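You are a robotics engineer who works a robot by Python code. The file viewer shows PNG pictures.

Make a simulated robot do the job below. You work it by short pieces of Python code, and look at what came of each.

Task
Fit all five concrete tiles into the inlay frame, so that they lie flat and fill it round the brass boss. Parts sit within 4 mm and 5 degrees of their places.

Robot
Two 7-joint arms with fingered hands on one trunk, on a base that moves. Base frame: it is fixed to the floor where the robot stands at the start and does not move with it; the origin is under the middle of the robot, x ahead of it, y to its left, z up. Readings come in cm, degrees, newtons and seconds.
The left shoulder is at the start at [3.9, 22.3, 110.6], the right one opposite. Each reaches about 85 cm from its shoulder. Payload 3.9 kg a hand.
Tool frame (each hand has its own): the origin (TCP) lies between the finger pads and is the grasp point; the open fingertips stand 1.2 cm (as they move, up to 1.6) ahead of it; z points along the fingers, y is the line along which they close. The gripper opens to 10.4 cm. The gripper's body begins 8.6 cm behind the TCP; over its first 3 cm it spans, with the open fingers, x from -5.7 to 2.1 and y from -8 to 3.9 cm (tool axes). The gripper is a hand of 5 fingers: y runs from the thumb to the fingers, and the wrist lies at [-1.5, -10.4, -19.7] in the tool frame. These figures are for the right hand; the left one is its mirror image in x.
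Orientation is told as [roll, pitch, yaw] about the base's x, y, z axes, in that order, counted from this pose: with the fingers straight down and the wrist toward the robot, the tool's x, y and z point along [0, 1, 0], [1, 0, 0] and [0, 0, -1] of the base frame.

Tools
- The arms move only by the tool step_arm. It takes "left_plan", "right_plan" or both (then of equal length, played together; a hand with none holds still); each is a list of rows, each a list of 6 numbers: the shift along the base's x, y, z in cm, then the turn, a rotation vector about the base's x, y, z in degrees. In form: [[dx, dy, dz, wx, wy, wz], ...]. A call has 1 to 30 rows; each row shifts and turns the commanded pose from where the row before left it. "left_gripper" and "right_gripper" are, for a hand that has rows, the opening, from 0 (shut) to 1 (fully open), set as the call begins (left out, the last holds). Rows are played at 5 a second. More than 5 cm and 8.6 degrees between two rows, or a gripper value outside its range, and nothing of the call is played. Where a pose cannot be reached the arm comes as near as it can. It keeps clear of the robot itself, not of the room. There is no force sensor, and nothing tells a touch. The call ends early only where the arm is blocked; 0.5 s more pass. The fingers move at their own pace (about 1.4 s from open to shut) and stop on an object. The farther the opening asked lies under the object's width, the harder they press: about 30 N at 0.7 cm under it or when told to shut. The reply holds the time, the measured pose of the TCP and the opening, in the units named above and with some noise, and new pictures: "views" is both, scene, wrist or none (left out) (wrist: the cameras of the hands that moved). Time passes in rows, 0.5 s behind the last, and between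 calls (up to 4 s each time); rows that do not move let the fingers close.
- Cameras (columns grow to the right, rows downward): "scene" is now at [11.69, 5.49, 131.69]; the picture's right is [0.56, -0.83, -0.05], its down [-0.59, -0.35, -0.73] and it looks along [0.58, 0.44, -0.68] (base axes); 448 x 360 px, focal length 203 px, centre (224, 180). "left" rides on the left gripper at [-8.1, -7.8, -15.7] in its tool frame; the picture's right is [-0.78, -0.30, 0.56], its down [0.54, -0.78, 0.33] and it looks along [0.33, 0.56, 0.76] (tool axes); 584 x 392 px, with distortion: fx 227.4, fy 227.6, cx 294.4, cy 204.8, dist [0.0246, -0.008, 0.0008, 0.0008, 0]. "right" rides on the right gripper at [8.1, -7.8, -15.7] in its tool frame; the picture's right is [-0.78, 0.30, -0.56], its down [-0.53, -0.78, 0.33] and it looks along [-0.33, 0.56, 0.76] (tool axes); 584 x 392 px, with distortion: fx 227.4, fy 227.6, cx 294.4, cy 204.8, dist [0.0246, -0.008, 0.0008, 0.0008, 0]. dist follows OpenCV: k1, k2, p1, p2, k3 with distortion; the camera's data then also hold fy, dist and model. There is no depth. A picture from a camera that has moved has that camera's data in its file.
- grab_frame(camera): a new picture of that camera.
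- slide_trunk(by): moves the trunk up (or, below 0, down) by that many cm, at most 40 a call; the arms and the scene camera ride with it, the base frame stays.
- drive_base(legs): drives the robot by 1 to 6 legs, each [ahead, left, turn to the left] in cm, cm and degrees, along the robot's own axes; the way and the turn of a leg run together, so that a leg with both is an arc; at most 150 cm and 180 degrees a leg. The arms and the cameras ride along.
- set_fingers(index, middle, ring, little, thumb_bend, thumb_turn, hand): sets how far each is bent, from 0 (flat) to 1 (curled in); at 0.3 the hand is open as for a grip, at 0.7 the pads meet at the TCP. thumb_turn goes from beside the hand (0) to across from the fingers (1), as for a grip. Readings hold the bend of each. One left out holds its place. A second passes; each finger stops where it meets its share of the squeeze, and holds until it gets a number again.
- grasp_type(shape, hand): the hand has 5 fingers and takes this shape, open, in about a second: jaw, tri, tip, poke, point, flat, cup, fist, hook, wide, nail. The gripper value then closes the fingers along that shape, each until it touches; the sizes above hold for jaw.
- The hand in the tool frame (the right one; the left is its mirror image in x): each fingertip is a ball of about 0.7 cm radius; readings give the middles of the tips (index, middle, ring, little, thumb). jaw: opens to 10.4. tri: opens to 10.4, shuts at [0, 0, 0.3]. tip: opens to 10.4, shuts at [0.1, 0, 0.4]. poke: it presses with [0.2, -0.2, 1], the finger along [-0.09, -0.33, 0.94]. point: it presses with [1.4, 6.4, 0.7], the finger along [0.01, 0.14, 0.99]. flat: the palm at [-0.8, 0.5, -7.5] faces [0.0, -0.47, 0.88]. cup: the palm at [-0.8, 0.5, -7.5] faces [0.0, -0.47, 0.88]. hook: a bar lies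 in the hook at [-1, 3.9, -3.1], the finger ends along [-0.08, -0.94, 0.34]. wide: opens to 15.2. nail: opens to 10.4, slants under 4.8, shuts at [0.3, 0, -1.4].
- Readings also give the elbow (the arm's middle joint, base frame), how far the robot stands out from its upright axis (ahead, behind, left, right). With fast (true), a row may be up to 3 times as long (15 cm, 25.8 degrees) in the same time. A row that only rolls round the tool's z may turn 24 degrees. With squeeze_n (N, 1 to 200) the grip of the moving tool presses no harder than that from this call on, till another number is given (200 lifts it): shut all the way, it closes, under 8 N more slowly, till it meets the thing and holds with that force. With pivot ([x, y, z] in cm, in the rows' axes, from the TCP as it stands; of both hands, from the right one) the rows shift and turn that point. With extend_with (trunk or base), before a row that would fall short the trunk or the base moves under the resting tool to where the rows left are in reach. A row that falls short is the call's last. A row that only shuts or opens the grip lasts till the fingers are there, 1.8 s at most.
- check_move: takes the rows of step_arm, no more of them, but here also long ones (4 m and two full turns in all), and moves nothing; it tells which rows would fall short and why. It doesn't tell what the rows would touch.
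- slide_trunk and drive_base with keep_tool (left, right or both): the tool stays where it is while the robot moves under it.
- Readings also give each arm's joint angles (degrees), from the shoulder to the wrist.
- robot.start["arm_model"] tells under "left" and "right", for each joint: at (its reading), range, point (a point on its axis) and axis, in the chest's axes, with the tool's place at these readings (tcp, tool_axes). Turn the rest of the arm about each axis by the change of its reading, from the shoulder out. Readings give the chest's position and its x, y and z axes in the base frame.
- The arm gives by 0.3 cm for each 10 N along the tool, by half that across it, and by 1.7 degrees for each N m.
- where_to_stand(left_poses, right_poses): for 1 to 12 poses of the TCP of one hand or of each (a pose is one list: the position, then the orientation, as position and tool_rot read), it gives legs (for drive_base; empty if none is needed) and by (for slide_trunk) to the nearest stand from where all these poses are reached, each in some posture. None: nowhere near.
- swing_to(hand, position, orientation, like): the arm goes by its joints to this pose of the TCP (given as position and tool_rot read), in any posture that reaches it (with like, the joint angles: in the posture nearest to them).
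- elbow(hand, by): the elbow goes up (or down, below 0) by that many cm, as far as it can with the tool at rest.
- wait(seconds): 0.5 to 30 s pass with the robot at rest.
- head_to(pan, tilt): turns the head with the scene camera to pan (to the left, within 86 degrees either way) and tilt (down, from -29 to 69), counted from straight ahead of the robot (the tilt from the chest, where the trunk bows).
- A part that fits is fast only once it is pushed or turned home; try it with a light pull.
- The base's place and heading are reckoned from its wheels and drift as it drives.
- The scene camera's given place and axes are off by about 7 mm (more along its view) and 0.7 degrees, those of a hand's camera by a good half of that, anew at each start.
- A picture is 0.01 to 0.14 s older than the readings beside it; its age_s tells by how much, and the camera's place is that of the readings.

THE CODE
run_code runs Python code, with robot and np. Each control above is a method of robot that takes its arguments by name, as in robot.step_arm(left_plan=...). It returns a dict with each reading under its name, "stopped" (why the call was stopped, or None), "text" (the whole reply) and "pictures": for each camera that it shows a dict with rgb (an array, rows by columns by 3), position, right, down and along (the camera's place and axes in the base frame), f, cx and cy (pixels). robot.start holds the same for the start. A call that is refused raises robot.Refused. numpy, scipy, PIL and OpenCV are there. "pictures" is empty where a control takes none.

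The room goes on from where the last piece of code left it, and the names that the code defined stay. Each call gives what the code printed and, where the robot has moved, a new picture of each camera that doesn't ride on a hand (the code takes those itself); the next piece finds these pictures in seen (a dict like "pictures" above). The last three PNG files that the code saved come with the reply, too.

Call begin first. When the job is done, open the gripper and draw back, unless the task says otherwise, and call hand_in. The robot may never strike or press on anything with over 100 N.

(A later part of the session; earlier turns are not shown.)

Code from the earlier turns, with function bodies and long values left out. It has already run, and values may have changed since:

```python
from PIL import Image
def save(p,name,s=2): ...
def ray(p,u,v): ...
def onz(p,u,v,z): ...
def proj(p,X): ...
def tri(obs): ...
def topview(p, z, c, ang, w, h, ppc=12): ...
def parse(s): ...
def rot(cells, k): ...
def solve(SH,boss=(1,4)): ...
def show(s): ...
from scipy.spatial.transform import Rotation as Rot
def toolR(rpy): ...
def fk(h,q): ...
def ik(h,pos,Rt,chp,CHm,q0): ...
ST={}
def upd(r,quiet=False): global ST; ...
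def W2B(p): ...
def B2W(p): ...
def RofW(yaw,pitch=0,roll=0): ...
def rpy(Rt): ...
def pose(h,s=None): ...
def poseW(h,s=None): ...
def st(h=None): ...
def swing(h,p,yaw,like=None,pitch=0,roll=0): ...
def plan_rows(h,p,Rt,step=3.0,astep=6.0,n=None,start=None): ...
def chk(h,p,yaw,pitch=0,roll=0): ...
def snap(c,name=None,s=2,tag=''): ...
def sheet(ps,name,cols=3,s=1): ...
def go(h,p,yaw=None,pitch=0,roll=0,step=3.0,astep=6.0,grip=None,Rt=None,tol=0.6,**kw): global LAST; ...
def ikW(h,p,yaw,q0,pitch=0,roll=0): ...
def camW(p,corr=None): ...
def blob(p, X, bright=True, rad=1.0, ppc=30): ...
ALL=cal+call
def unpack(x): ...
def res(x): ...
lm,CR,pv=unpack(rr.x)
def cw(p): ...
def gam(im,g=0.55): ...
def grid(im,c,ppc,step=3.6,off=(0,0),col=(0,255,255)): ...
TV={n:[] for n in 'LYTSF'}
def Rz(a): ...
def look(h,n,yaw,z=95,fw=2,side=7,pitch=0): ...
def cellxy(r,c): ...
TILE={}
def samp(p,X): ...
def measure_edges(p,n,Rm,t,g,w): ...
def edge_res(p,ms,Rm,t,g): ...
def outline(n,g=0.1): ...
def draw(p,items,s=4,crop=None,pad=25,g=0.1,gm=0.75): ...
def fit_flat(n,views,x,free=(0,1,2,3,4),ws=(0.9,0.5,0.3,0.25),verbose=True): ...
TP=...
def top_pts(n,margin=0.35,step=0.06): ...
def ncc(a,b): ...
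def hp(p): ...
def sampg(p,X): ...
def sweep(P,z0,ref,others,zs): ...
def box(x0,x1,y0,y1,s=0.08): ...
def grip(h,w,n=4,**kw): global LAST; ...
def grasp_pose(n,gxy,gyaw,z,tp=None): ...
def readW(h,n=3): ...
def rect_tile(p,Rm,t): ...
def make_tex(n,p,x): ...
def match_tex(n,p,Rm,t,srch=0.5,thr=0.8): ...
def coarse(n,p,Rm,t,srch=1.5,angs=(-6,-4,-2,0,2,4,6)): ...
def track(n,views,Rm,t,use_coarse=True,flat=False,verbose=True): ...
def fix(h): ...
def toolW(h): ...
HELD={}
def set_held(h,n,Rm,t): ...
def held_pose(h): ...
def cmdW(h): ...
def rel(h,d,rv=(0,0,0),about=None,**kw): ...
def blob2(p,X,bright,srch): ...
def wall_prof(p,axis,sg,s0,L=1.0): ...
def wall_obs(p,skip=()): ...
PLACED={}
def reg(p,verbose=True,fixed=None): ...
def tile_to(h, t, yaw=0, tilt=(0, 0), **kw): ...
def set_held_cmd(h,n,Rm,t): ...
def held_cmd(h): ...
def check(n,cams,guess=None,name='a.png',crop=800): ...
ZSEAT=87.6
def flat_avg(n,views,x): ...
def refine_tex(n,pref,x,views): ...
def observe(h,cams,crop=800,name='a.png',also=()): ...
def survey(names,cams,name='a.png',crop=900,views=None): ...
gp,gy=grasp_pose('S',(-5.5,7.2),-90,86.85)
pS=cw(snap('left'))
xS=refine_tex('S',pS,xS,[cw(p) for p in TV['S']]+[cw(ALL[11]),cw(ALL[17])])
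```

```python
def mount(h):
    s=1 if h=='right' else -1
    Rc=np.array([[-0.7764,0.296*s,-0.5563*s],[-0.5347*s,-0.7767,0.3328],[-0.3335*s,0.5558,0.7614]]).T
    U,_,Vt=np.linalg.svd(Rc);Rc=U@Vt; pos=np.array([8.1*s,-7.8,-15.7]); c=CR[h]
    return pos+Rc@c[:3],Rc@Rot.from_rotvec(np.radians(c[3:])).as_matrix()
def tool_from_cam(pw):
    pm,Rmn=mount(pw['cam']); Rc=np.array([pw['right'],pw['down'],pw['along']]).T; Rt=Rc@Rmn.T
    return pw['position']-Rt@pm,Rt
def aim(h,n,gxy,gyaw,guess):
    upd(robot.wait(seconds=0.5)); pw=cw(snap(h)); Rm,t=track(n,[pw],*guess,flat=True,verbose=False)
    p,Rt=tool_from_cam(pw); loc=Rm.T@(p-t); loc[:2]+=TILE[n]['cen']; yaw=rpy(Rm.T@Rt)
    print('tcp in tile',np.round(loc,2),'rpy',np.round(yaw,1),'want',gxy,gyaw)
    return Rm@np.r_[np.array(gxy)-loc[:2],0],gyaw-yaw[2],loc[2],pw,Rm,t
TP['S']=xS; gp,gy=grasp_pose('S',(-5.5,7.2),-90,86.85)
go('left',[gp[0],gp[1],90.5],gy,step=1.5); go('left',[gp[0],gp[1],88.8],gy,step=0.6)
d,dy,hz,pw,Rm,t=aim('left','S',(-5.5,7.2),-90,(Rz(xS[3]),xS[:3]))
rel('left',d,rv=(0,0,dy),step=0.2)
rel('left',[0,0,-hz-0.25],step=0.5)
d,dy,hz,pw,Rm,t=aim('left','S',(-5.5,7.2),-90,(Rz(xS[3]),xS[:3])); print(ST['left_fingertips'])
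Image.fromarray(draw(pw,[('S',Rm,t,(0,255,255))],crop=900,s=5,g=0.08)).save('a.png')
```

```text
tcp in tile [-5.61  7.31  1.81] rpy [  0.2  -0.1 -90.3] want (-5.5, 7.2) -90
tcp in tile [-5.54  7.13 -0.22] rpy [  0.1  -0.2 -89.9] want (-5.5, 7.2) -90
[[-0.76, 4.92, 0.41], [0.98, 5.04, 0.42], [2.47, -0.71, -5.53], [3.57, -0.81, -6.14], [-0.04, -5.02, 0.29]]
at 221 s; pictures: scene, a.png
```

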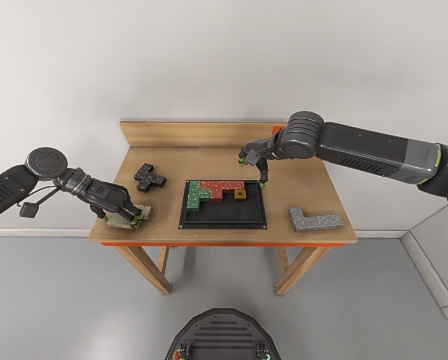

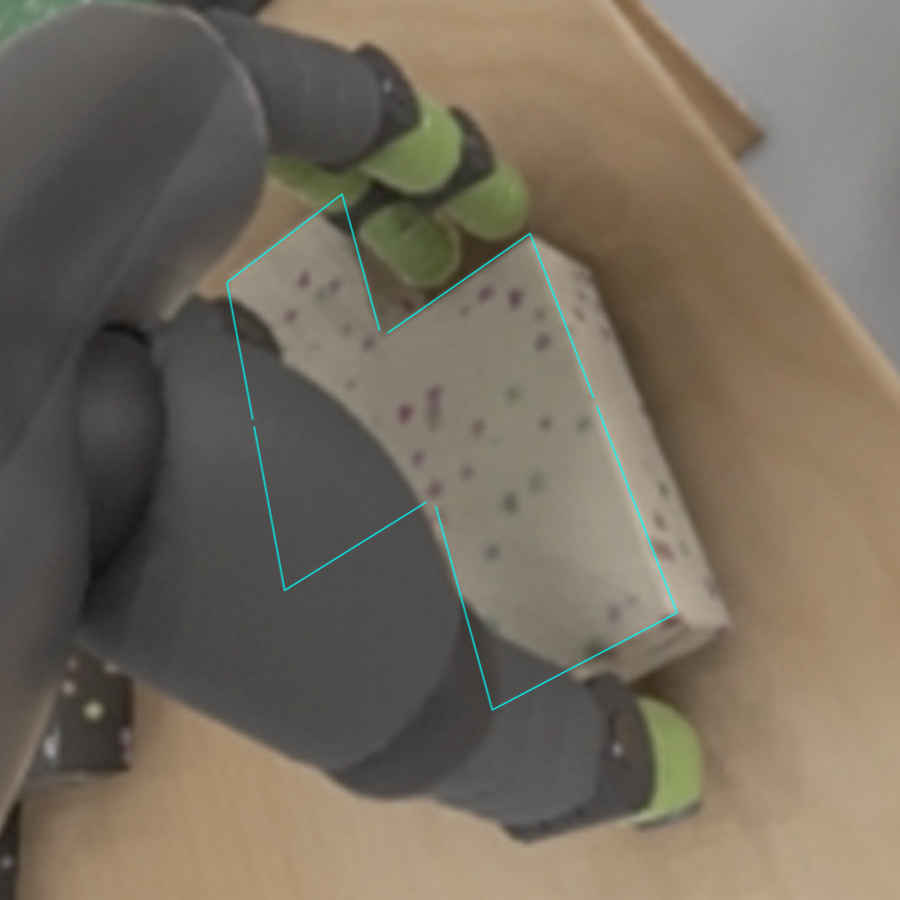

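```python
grip('left',0,n=8,squeeze_n=28); st('left'); print(ST['left_fingertips'])
p2=cw(snap('left')); Rm,t=track('S',[p2],Rz(xS[3]),xS[:3]); set_held_cmd('left','S',Rm,t)
rel('left',[0,0,2],step=0.4); upd(robot.wait(seconds=0.5))
p3=cw(snap('left')); R3,t3=track('S',[p3],*held_cmd('left')); set_held_cmd('left','S',R3,t3); print(HELD['left'][2]); st('left')
upd(robot.wait(seconds=1.5))
p3=cw(snap('left')); R3,t3=track('S',[p3],*held_cmd('left')); set_held_cmd('left','S',R3,t3); print(HELD['left'][2])
sheet([draw(p2,[('S',Rm,t,(0,255,255))],crop=800),draw(p3,[('S',R3,t3,(0,255,255))],crop=800)],'a.png',cols=2)
```

```text
left W [-7.29 29.44 86.73] [  0.1  -0.1 -97.4] w 5.82 q [39.5, 63.9, -45.2, 97.3, 105.1, -77.9, -76.2] elbW [-33.  51. 108.]
[[-0.79, 3.77, 0.45], [0.79, 3.81, 0.29], [2.49, -0.63, -6.49], [3.7, -0.59, -7.02], [-0.08, -4.08, 0.25]]
S t [-5.55 27.54 87.05] rpy [ 0.06  0.03 -7.44] n [13] res 0.05 px sd [0.04 0.06 0.08 0.43 0.55 0.15]
S t [-5.43 27.46 88.91] rpy [ 0.12  1.81 -7.56] n [15] res 0.04 px sd [0.04 0.05 0.07 0.4  0.46 0.16]
[ 1.9    1.602 -0.172]
left W [-7.15 29.38 88.67] [  0.1  -0.1 -97.4] w 5.82 q [41.2, 64.4, -44.3, 98.5, 106.0, -79.9, -74.3] elbW [-32.  51. 109.]
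S t [-5.44 27.47 88.92] rpy [ 0.11  1.89 -7.57] n [15] res 0.04 px sd [0.04 0.05 0.07 0.39 0.45 0.15]
[ 1.893  1.596 -0.179]
at 227 s; pictures: scene, a.png
```

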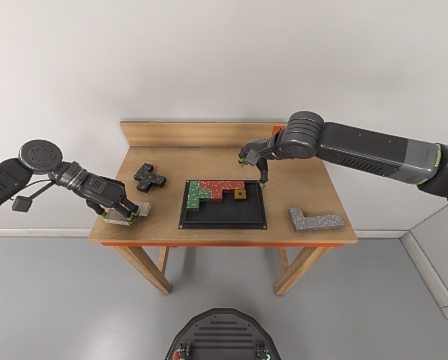

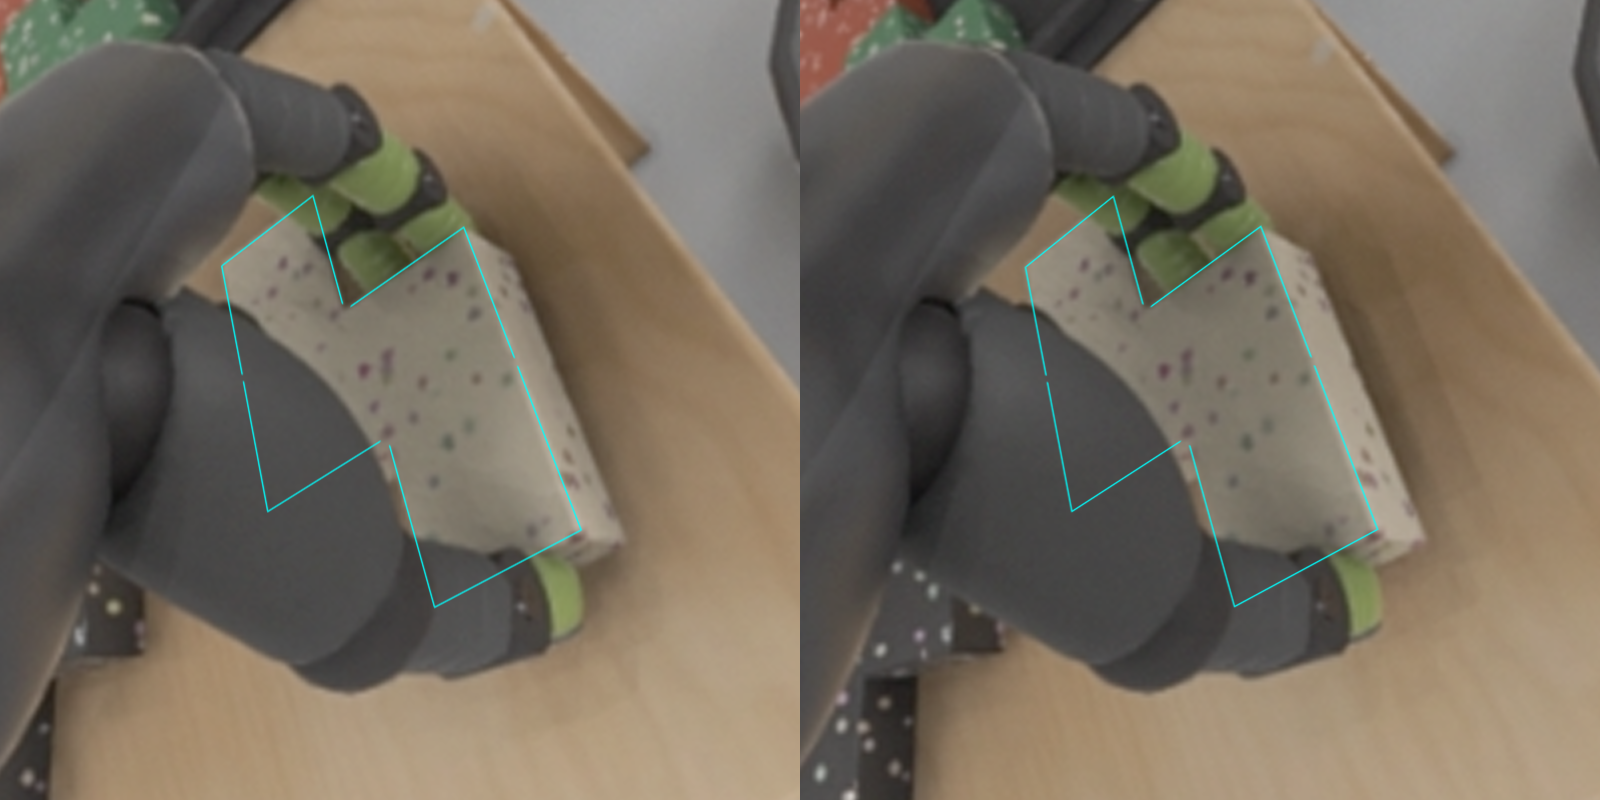

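```python
cS=TILE['S']['cen']
go('right',[3,-12,95],50)
rel('left',[0,0,2.5],step=0.6)
tile_to('left',[cS[0]-0.15,cS[1]-0.6,91.5],step=1.5,astep=3)
tile_to('left',[cS[0]-0.15,cS[1]-0.6,90.2],step=0.5); st()
observe('left',['left','right'],crop=850,also='TY');
```

```text
left W [-5.72  6.68 90.05] [  1.9  -0.3 -90. ] w 5.84 q [50.0, 38.2, -54.9, 108.4, 80.3, -72.4, -34.3] elbW [-23.  41. 103.]
right W [  2.83 -11.84  94.92] [-0.1 -0.1 50.1] w 8.06 q [81.7, 47.3, -86.6, 105.5, 76.7, -51.5, 9.8] elbW [-21. -45. 116.]
    left S off [-0.09 -0.51] z 90.11 rpy [-0.05  0.71 -0.08]
    right S off [-0.26 -0.56] z 90.47 rpy [-0.84  1.36 -0.38]
>> S off [-0.18 -0.54] z 90.29 rpy [-0.44  1.03 -0.23] | tcp meas-cmd [-0.08  0.28  0.11] w 5.84
         left T off [0.07 0.04] z 87.53 rpy [ 0.   -0.   -0.01]
         right T off [0.04 0.19] z 87.49 rpy [ 0.   -0.    0.01]
         left Y off [-0.03  0.29] z 87.62 rpy [ 0.   -0.    0.16]
         right Y off [0.02 0.36] z 87.52 rpy [0.   0.   0.19]
at 236 s; pictures: scene, a.png
```

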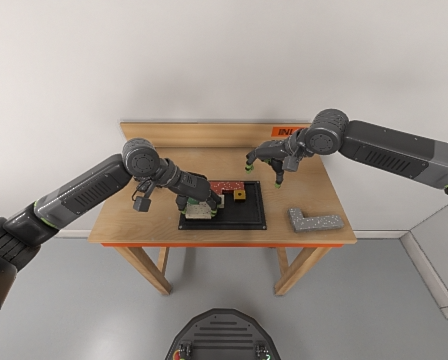

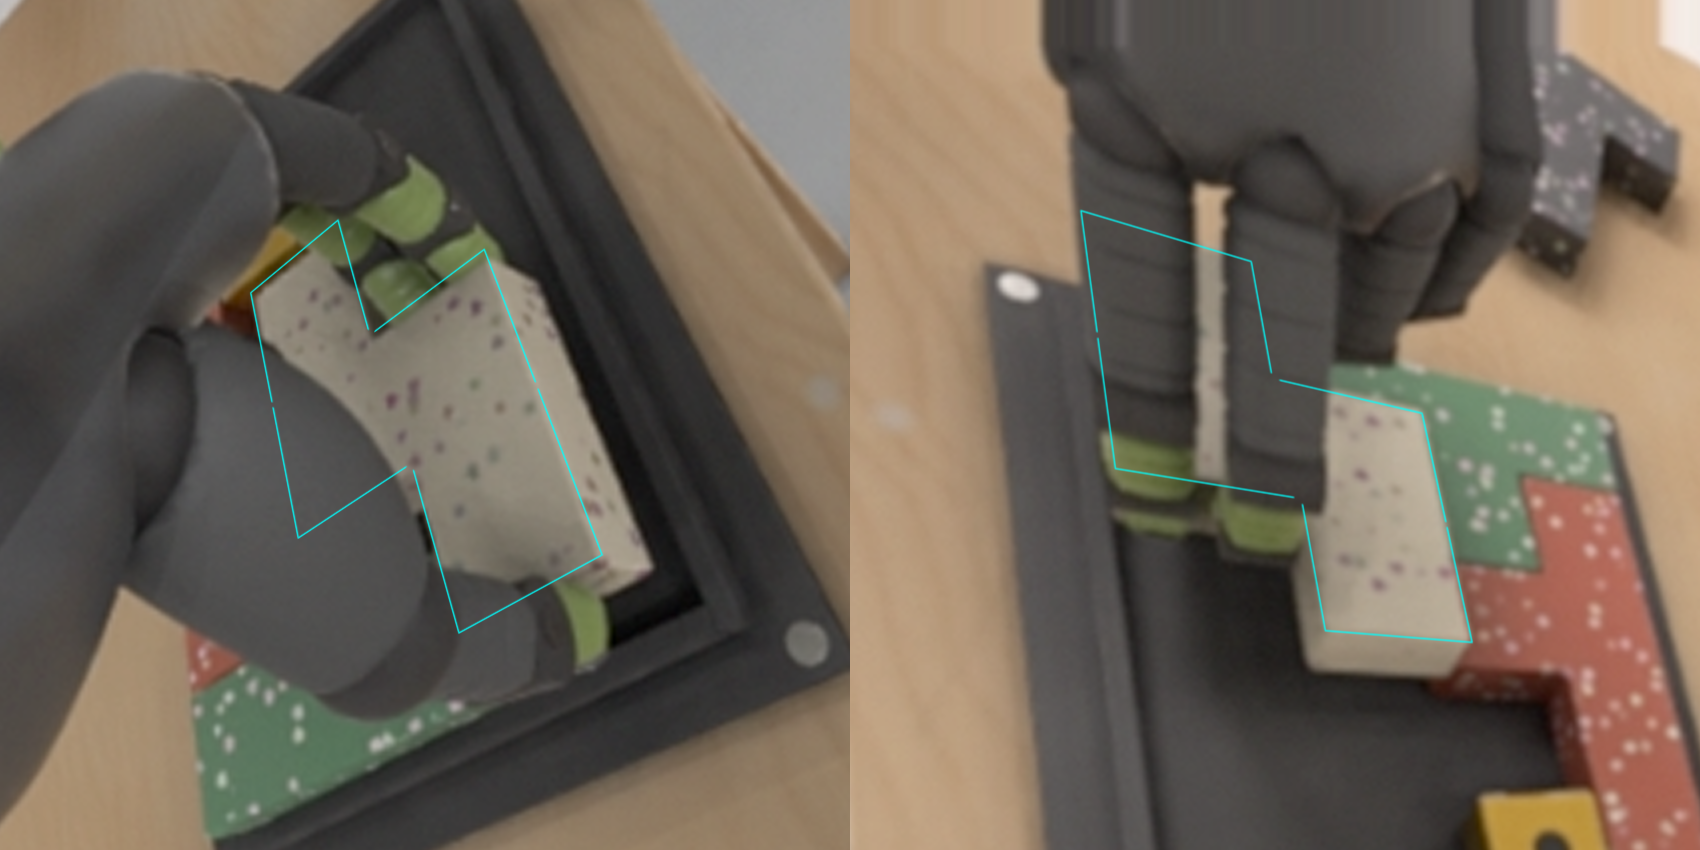

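```python
observe('left',['left'],name=None)
tile_to('left',[cS[0]-0.1,cS[1]-0.55,88.95],tilt=(0,0.2),step=0.3)
observe('left',['left'],name=None)
tile_to('left',[cS[0]+0.08,cS[1]-0.55,88.9],tilt=(0,0.2),step=0.1)
observe('left',['left'],crop=850,also='TY');
```

```text
left S off [-0.09 -0.5 ] z 90.14 rpy [-0.08  0.73 -0.09]
>> S off [-0.09 -0.5 ] z 90.14 rpy [-0.08  0.73 -0.09] | tcp meas-cmd [-0.07  0.29  0.12] w 5.84
    left S off [-0.05 -0.67] z 88.97 rpy [ 0.02  0.47 -0.16]
>> S off [-0.05 -0.67] z 88.97 rpy [ 0.02  0.47 -0.16] | tcp meas-cmd [-0.13  0.18  0.08] w 5.84
    left S off [ 0.09 -0.58] z 88.89 rpy [0.06 0.01 0.35]
>> S off [ 0.09 -0.58] z 88.89 rpy [0.06 0.01 0.35] | tcp meas-cmd [-0.05  0.25  0.06] w 5.84
         left T off [0.04 0.04] z 87.58 rpy [ 0.   -0.    0.03]
         left Y off [-0.06  0.25] z 87.55 rpy [ 0.   -0.   -1.12]
at 239 s; pictures: scene, a.png
```

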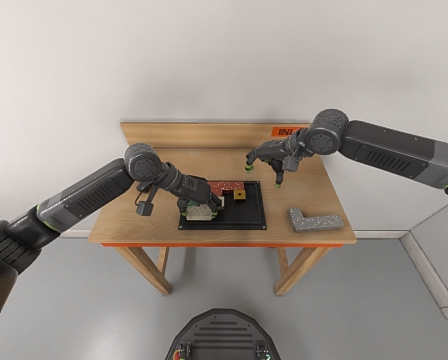

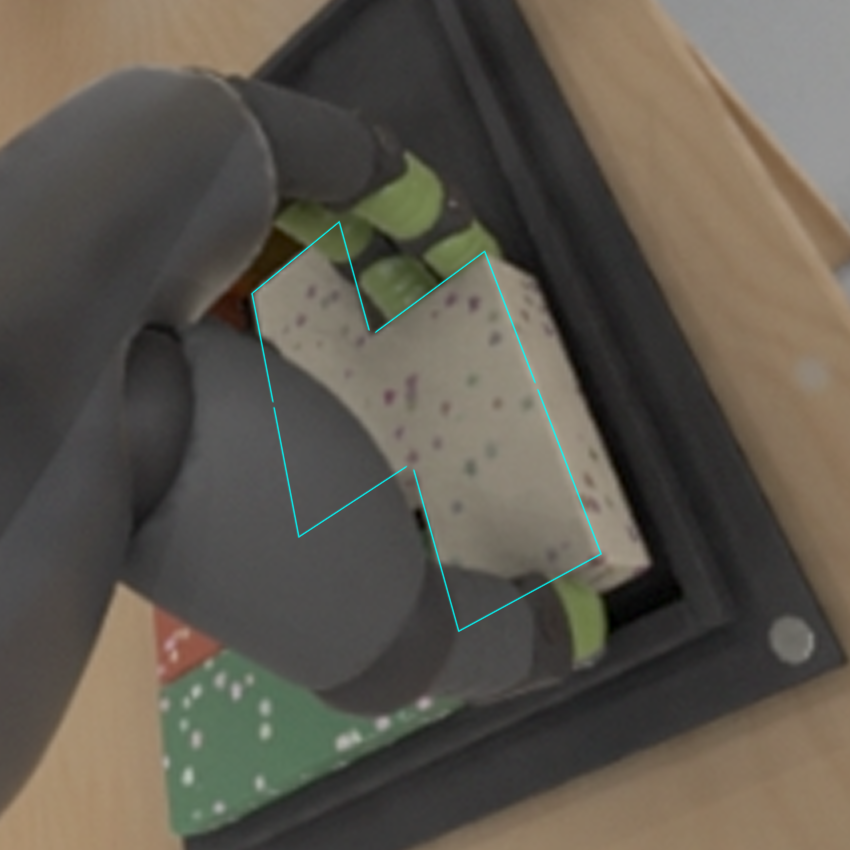

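```python
rel('left',[0,0,-0.9],step=0.15); Rm,t=observe('left',['left'],name=None)
if t[2]<88.15:
    tile_to('left',[cS[0]+0.0,cS[1]+0.0,88.0],tilt=(0,0.1),step=0.12); observe('left',['left'],crop=850,also='T')
print(ST['left_fingertips'])
```

```text
left S off [ 0.09 -0.44] z 87.95 rpy [0.2  0.15 0.77]
>> S off [ 0.09 -0.44] z 87.95 rpy [0.2  0.15 0.77] | tcp meas-cmd [0.03 0.16 0.  ] w 5.84
  dev [-0.09  0.37 -0.05] 0.4
    left S off [-0.   -0.03] z 87.96 rpy [ 0.14 -0.34 -0.18]
>> S off [-0.   -0.03] z 87.96 rpy [ 0.14 -0.34 -0.18] | tcp meas-cmd [-0.09  0.37 -0.05] w 5.84
         left T off [-0.04  0.06] z 87.65 rpy [0.  0.  0.1]
[[-0.85, 3.77, 0.27], [0.92, 3.83, 0.45], [2.55, -0.49, -6.58], [3.75, -0.51, -7.1], [-0.08, -4.08, 0.25]]
at 243 s; pictures: scene, a.png
```

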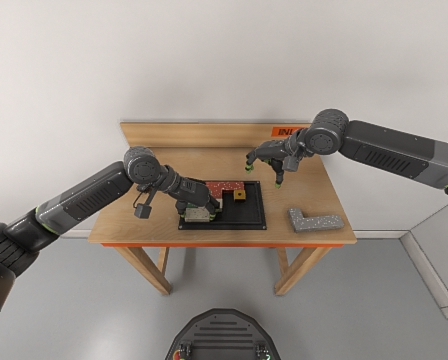

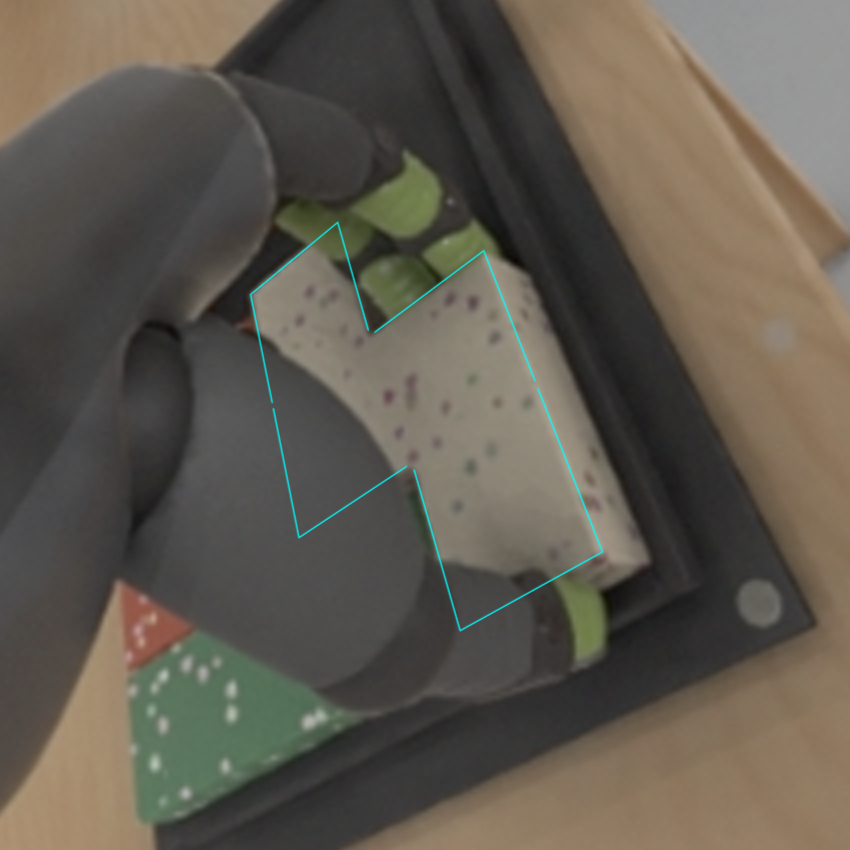

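```python
rel('left',[0.03,0.14,-0.15],step=0.08); observe('left',['left'],name=None)
grip('left',7.9,n=5); observe('left',['left'],name=None)
rel('left',[0,0,6],step=0.8)
go('left',[5,17,95],-50); upd(robot.wait(seconds=0.5))
survey('TYS',['right','left']);
```

```text
left S off [0.06 0.02] z 87.89 rpy [0.37 0.97 0.02]
>> S off [0.06 0.02] z 87.89 rpy [0.37 0.97 0.02] | tcp meas-cmd [0.06 0.11 0.09] w 5.84
    left S off [-0.06  0.1 ] z 87.59 rpy [0.21 0.15 0.27]
>> S off [-0.06  0.1 ] z 87.59 rpy [0.21 0.15 0.27] | tcp meas-cmd [0.02 0.19 0.03] w 7.83
  dev [0.34 0.27 0.27] 0.3
reg right marks [0, 1, 3, 4] walls 9 tilepts 0 y [-0.03 -0.01  0.07  0.01 -0.05 -0.01] res 0.72
reg left marks [0, 1, 2, 3, 4] walls 4 tilepts 0 y [-0.08  0.08  0.04  0.03  0.03  0.02] res 0.62
>> T off [-0.03  0.06] z 87.64 rpy [-0.06 -0.09  0.01]
>> Y off [-0.03  0.29] z 87.64 rpy [0.06 0.22 0.18]
>> S off [-0.08  0.12] z 87.63 rpy [0.1  0.03 0.07]
at 251 s; pictures: scene, a.png
```

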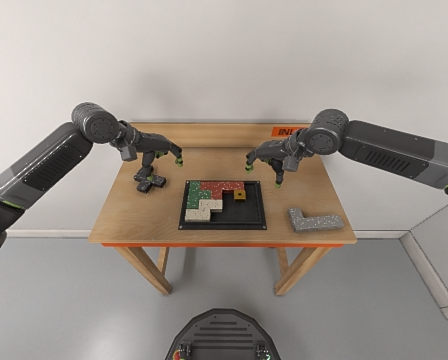

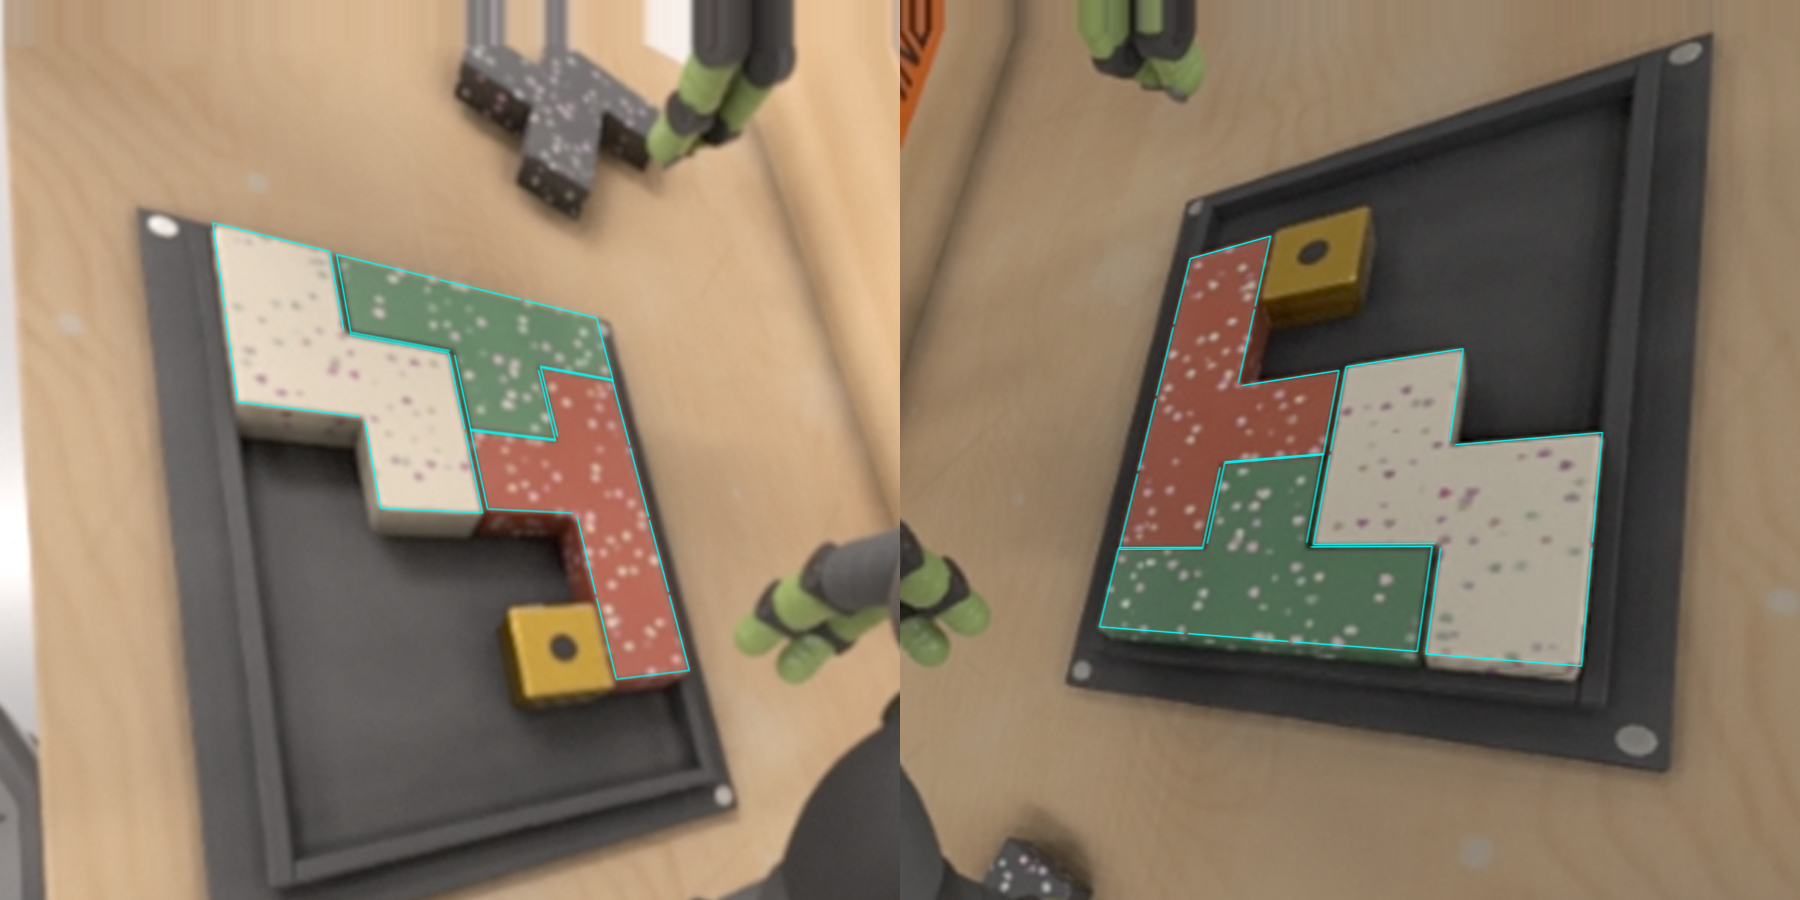

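```python
cL=TILE['L']['cen']; print(cL)
gp,gy=grasp_pose('L',(-1.85,-9.0),90,86.85); print(gp,gy)
go('right',[gp[0]+3,gp[1]-3,95],gy+15,grip=5.0/10.4); st('right')
go('right',[gp[0]+3,gp[1]-4.5,92],gy+8,step=1.5); upd(robot.wait(seconds=0.5)); st('right')
pL=cw(snap('right')); xL=fit_flat('L',[pL],TP['L'],free=(0,1,3),ws=(0.4,0.25,0.2)); make_tex('L',pL,xL)
xL=refine_tex('L',pL,xL,[cw(p) for p in TV['L']]+[cw(ALL[14]),cw(ALL[20])])
flat_avg('L',[cw(p) for p in TV['L']],xL); print(xL)
Image.fromarray(draw(pL,[('L',Rz(xL[3]),xL[:3],(0,255,255))],crop=900,s=5,g=0.08)).save('a.png')
chk('right',gp,gy);
```

```text
[-1.08 -8.28]
[ -7.904 -25.74   86.85 ] 6.187019040169389
right W [ -5.  -28.6  94.7] [-0.2 -0.1 21.4] w 4.91 q [75.7, 79.0, -83.9, 126.1, 62.4, -51.7, 33.1] elbW [-36. -54. 118.]
right W [ -5.04 -30.14  91.84] [-0.1  0.  14.3] w 4.91 q [71.7, 79.3, -85.2, 125.8, 53.6, -50.8, 43.4] elbW [-36. -54. 117.]
L [ -6.91 -26.51  87.08 -83.87   0.08] n 23 med res px 0.13
L 46 features
refine L [0.007 0.021 0.09  0.008] n 67 mad 0.016
L 46 features
L t [ -7.13 -26.41  87.04] rpy [ -0.63   0.23 -83.64] n [43] res 0.03 px sd [0.01 0.01 0.04 0.35 0.37 0.06]
L t [ -7.09 -26.36  87.13] rpy [ -0.4    0.12 -83.69] n [43] res 0.03 px sd [0.   0.   0.02 0.34 0.47 0.07]
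[ -6.885 -26.513  87.08  -83.783   0.08 ]
every row is in reach
right fingertips at the last pose, as now bent (base frame): [[52.8, 12.2, 86.4], [53.6, 10.5, 86.4], [50.6, 7.5, 92.3], [51.0, 6.4, 93.0], [47.2, 8.8, 86.5]]
at 255 s; pictures: scene, a.png
```

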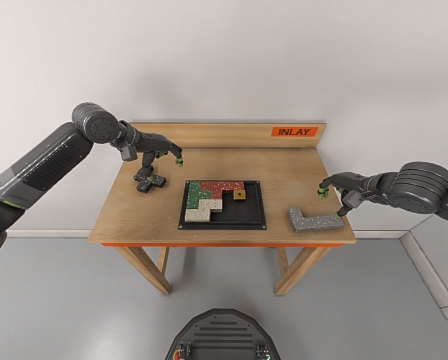

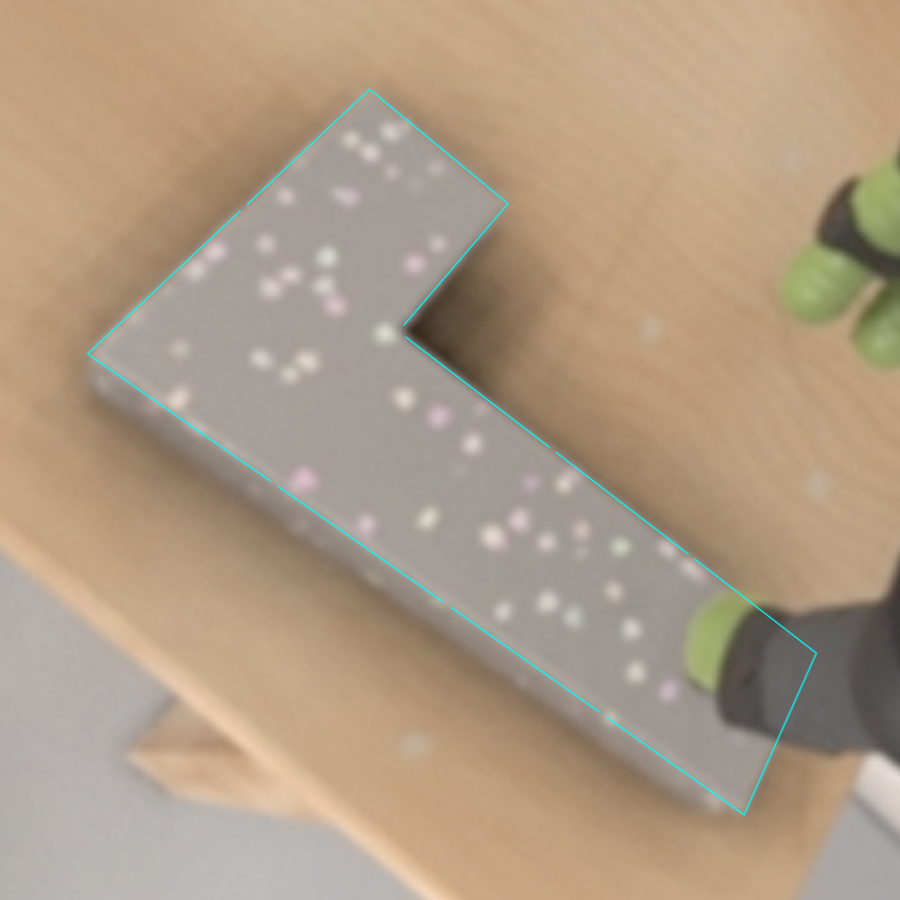

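```python
TP['L'][:2]=[-7.08,-26.4]
gp,gy=grasp_pose('L',(-1.85,-9.0),90,86.85)
go('right',[gp[0],gp[1],90.5],gy,step=1.5); go('right',[gp[0],gp[1],88.8],gy,step=0.6)
gL=(Rz(xL[3]),TP['L'][:3])
d,dy,hz,pw,Rm,t=aim('right','L',(-1.85,-9.0),90,gL)
rel('right',d,rv=(0,0,dy),step=0.2)
rel('right',[0,0,-hz-0.22],step=0.5)
d,dy,hz,pw,Rm,t=aim('right','L',(-1.85,-9.0),90,gL); print(ST['right_fingertips']); st('right')
Image.fromarray(draw(pw,[('L',Rm,t,(0,255,255))],crop=900,s=5,g=0.08)).save('a.png')
```

```text
tcp in tile [-1.99 -9.2   1.77] rpy [ 0.1  0.  90.2] want (-1.85, -9.0) 90
tcp in tile [-1.8  -8.98 -0.22] rpy [ 0.1 -0.  90.2] want (-1.85, -9.0) 90
[[0.97, 3.22, 0.41], [-0.85, 3.16, 0.43], [-2.58, -0.72, -5.5], [-3.75, -0.82, -6.21], [-0.09, -3.34, 0.34]]
right W [ -7.93 -25.68  86.77] [ 0.1 -0.1  6.4] w 4.91 q [64.7, 72.6, -90.5, 131.5, 31.0, -58.2, 69.3] elbW [-34. -53. 115.]
at 260 s; pictures: scene, a.png
```

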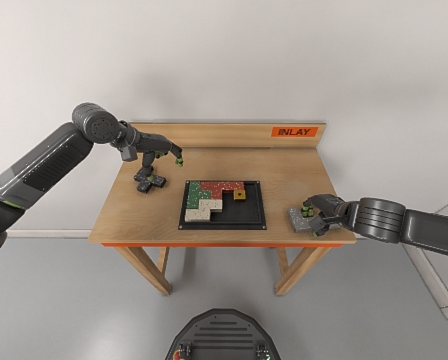

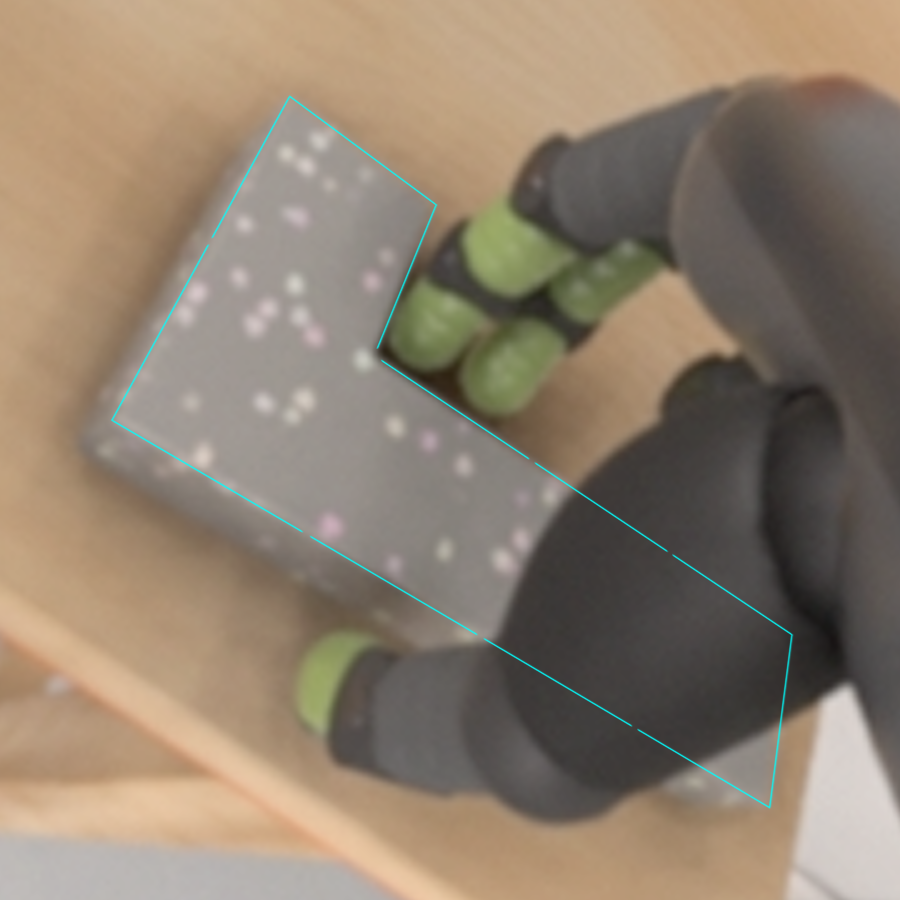

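```python
grip('right',0,n=8,squeeze_n=24); st('right'); print(ST['right_fingertips'])
p2=cw(snap('right')); Rm,t=track('L',[p2],*gL); set_held_cmd('right','L',Rm,t)
rel('right',[0,0,2],step=0.4); upd(robot.wait(seconds=0.5))
p3=cw(snap('right')); R3,t3=track('L',[p3],*held_cmd('right')); set_held_cmd('right','L',R3,t3); print(HELD['right'][2]); st('right')
sheet([draw(p2,[('L',Rm,t,(0,255,255))],crop=800),draw(p3,[('L',R3,t3,(0,255,255))],crop=800)],'a.png',cols=2)
```

```text
right W [ -7.91 -25.69  86.75] [ 0.1 -0.1  6.4] w 2.6 q [64.7, 72.6, -90.5, 131.4, 30.9, -58.2, 69.3] elbW [-34. -53. 114.]
[[0.88, 2.06, 0.43], [-0.85, 2.14, 0.43], [-2.47, -0.49, -6.5], [-3.75, -0.65, -7.1], [0.04, -2.2, 0.28]]
L t [ -7.01 -26.51  86.93] rpy [ -0.03   0.08 -83.75] n [26] res 0.06 px sd [0.02 0.01 0.03 0.28 0.28 0.12]
L t [ -7.03 -26.49  89.  ] rpy [ -0.42   0.67 -83.46] n [23] res 0.05 px sd [0.03 0.01 0.04 0.33 0.33 0.14]
[-0.72   0.568 -0.186]
right W [ -7.86 -25.74  88.64] [0.1 0.  6.4] w 2.6 q [66.8, 73.5, -88.8, 133.1, 34.8, -60.2, 67.5] elbW [-34. -53. 115.]
at 265 s; pictures: scene, a.png
```

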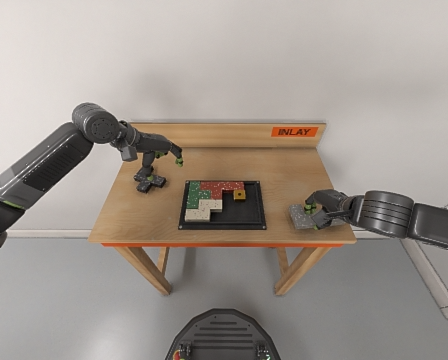

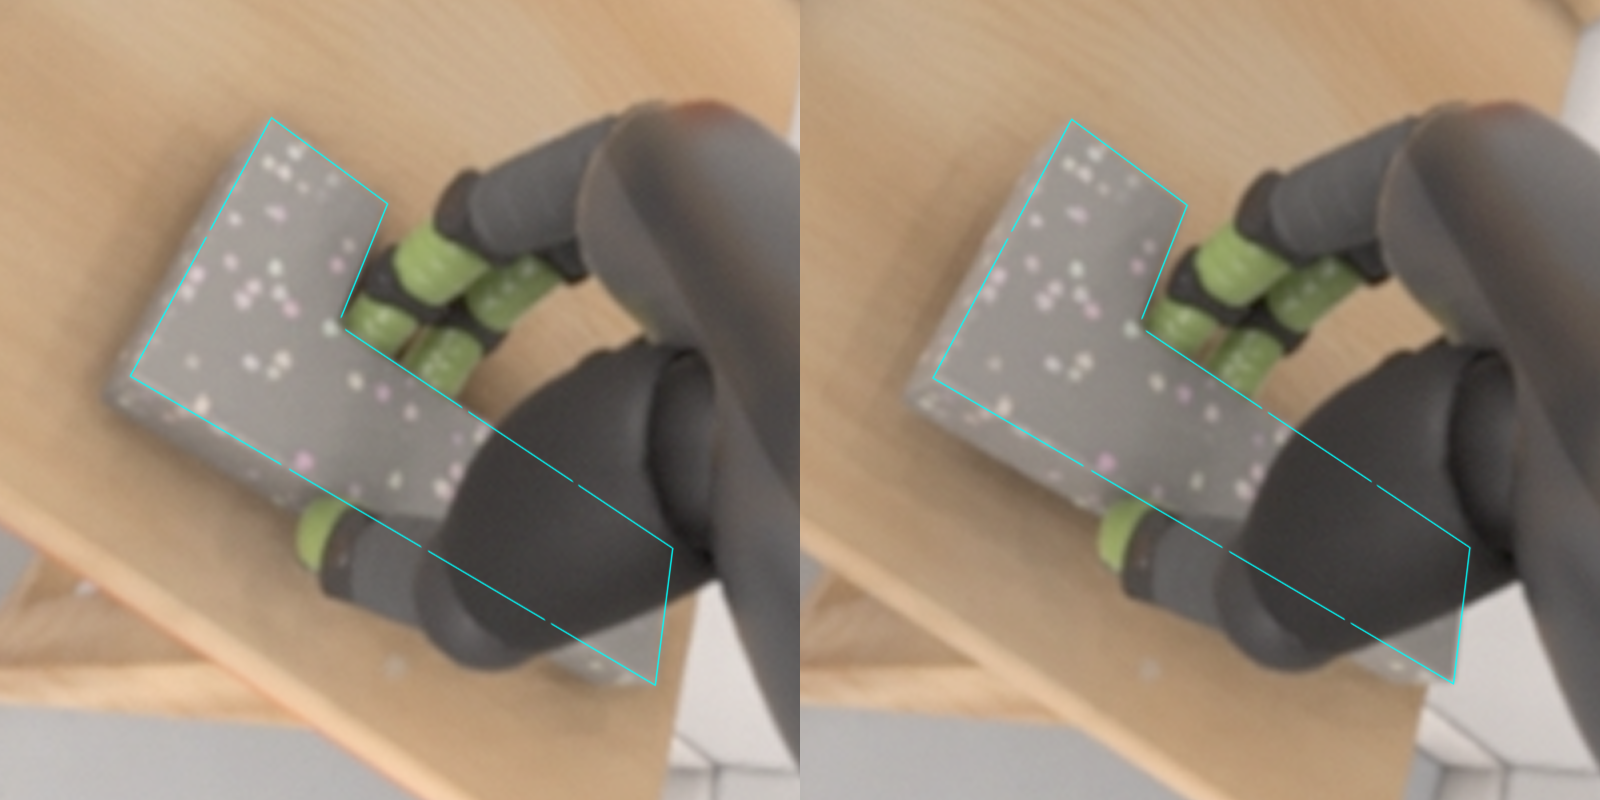

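```python
go('left',[9,10,95],-65)
rel('right',[0,0,3],step=0.7)
tile_to('right',[cL[0],cL[1]-0.2,92],step=1.5,astep=4)
tile_to('right',[cL[0],cL[1]-0.2,90.2],step=0.5); st()
observe('right',['right','left'],crop=850,also='Y');
```

```text
dev [0.31 0.37 0.01] 0.5
left W [ 9.41 10.43 95.05] [  0.4   0.  -65.2] w 7.83 q [63.2, 31.6, -52.3, 83.1, 77.9, -73.2, -25.7] elbW [-17.  38. 107.]
right W [-1.82 -9.11 90.05] [-0.6 -0.1 89.4] w 2.59 q [78.5, 42.6, -89.7, 98.5, 103.1, -52.9, -42.8] elbW [-19. -43. 114.]
    right L off [ 0.03 -0.09] z 90.24 rpy [-0.14 -0.29 -1.3 ]
    left L off [ 0.02 -0.15] z 90.27 rpy [ 0.12 -0.53 -1.26]
>> L off [ 0.02 -0.12] z 90.25 rpy [-0.01 -0.41 -1.28] | tcp meas-cmd [-0.02 -0.06  0.08] w 2.59
         right Y off [0.23 0.58] z 87.30 rpy [0.   0.   0.63]
         left Y off [0.02 0.23] z 87.52 rpy [-0.   -0.    0.21]
at 274 s; pictures: scene, a.png
```

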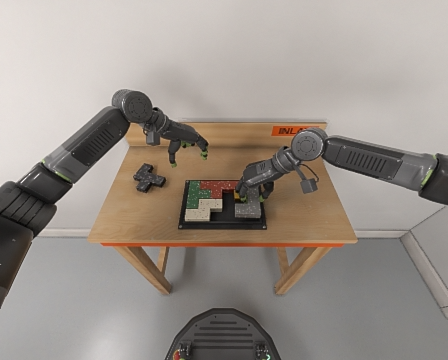

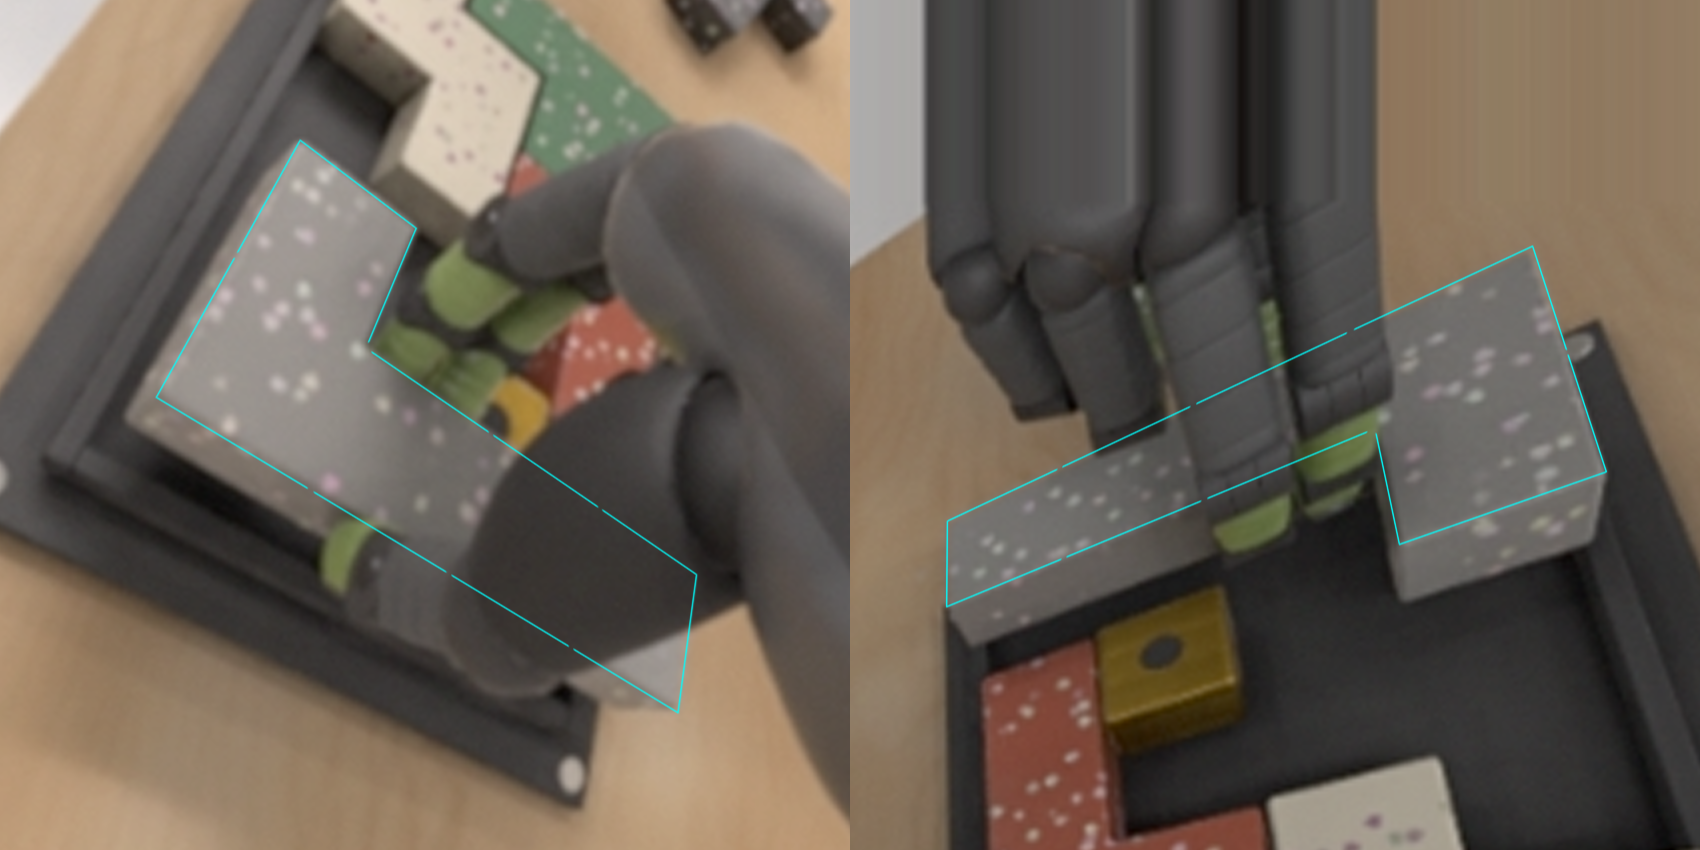

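```python
def servo(h,cams,off,z,yaw=0,tol=0.035,atol=0.22,n=6,gain=0.8,start=None,also=()):
    name=HELD[h][0]; tgt=np.r_[TILE[name]['cen']+np.array(off),z]
    Rm,t=start if start is not None else observe(h,cams,name=None)
    for i in range(n):
        e=tgt-t; rv=Rot.from_matrix(Rz(yaw)@Rm.T).as_rotvec(degrees=True)
        if np.abs(e[:2]).max()<tol and abs(e[2])<0.12 and abs(rv[2])<atol and np.abs(rv[:2]).max()<0.7: print('ok'); return Rm,t,True
        rel(h,e*gain,rv=rv*np.array([0.6,0.6,gain*0.9]),about=t,step=0.15,astep=0.5)
        Rm,t=observe(h,cams,name=None,also=also)
    return Rm,t,False
Rm,t,ok=servo('right',['right','left'],(0,-0.15),90.05,tol=0.08,atol=0.4,n=3,start=held_cmd('right'))
rel('right',[0,0,88.9-t[2]],step=0.25)
Rm,t,ok=servo('right',['right','left'],(0,0.02),88.85)
```

```text
right L off [ 0.01 -0.14] z 90.02 rpy [ 0.22 -0.46  2.52]
    left L off [-0.02 -0.21] z 90.04 rpy [ 0.46 -0.59  2.46]
>> L off [-0.   -0.18] z 90.03 rpy [ 0.34 -0.53  2.49] | tcp meas-cmd [-0.01 -0.07 -0.1 ] w 2.44
    right L off [-0.11 -0.05] z 90.08 rpy [ 0.07 -0.14 -0.84]
    left L off [-0.13 -0.1 ] z 90.11 rpy [ 0.27 -0.18 -0.84]
>> L off [-0.12 -0.08] z 90.09 rpy [ 0.17 -0.16 -0.84] | tcp meas-cmd [ 0.01 -0.02  0.02] w 2.47
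    right L off [-0.02 -0.06] z 90.07 rpy [-0.06  0.03 -0.34]
    left L off [-0.04 -0.1 ] z 90.10 rpy [ 0.22 -0.11 -0.33]
>> L off [-0.03 -0.08] z 90.08 rpy [ 0.08 -0.04 -0.34] | tcp meas-cmd [-0.18  0.06 -0.03] w 2.47
    right L off [-0.   -0.09] z 88.79 rpy [ 0.14  0.03 -2.46]
    left L off [-0.01 -0.13] z 88.85 rpy [ 0.31 -0.14 -2.51]
>> L off [-0.01 -0.11] z 88.82 rpy [ 0.23 -0.06 -2.49] | tcp meas-cmd [-0.05  0.08 -0.06] w 2.51
    right L off [-0.13 -0.03] z 88.80 rpy [ 0.08  0.23 -0.31]
    left L off [-0.13 -0.1 ] z 88.82 rpy [ 0.29  0.05 -0.31]
>> L off [-0.13 -0.06] z 88.81 rpy [ 0.19  0.14 -0.31] | tcp meas-cmd [-0.27  0.12 -0.09] w 2.51
    right L off [0.02 0.07] z 88.88 rpy [0.11 0.22 0.71]
    left L off [-0.    0.02] z 88.94 rpy [0.16 0.07 0.63]
>> L off [0.01 0.05] z 88.91 rpy [0.13 0.15 0.67] | tcp meas-cmd [-0.25  0.05  0.08] w 2.51
    right L off [0.03 0.05] z 88.87 rpy [-0.46 -0.25  0.92]
    left L off [ 0.02 -0.  ] z 88.94 rpy [-0.32 -0.33  0.85]
>> L off [0.02 0.02] z 88.91 rpy [-0.39 -0.29  0.89] | tcp meas-cmd [-0.23  0.03  0.12] w 2.51
    right L off [0.03 0.05] z 88.89 rpy [-0.06 -0.06  0.22]
    left L off [0.02 0.  ] z 88.94 rpy [ 0.07 -0.23  0.14]
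>> L off [0.03 0.03] z 88.91 rpy [ 0.   -0.15  0.18] | tcp meas-cmd [-0.19  0.04  0.17] w 2.51
ok
at 285 s; pictures: scene
```

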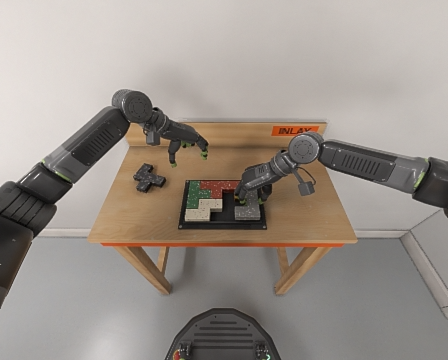

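```python
rel('right',[-0.01,0,-0.55],step=0.15)
Rm,t=observe('right',['right','left'],crop=850); print(ST['right_fingertips'])
```

```text
right L off [ 0.07 -0.03] z 88.39 rpy [-0.13 -0.09  0.16]
    left L off [ 0.06 -0.07] z 88.44 rpy [ 0.12 -0.25  0.13]
>> L off [ 0.06 -0.05] z 88.42 rpy [-0.01 -0.17  0.15] | tcp meas-cmd [-0.11 -0.03  0.18] w 2.51
[[0.86, 2.14, 0.45], [-0.77, 2.09, 0.34], [-2.49, -0.4, -6.56], [-3.75, -0.65, -7.1], [0.06, -2.25, 0.24]]
at 287 s; pictures: scene, a.png
```

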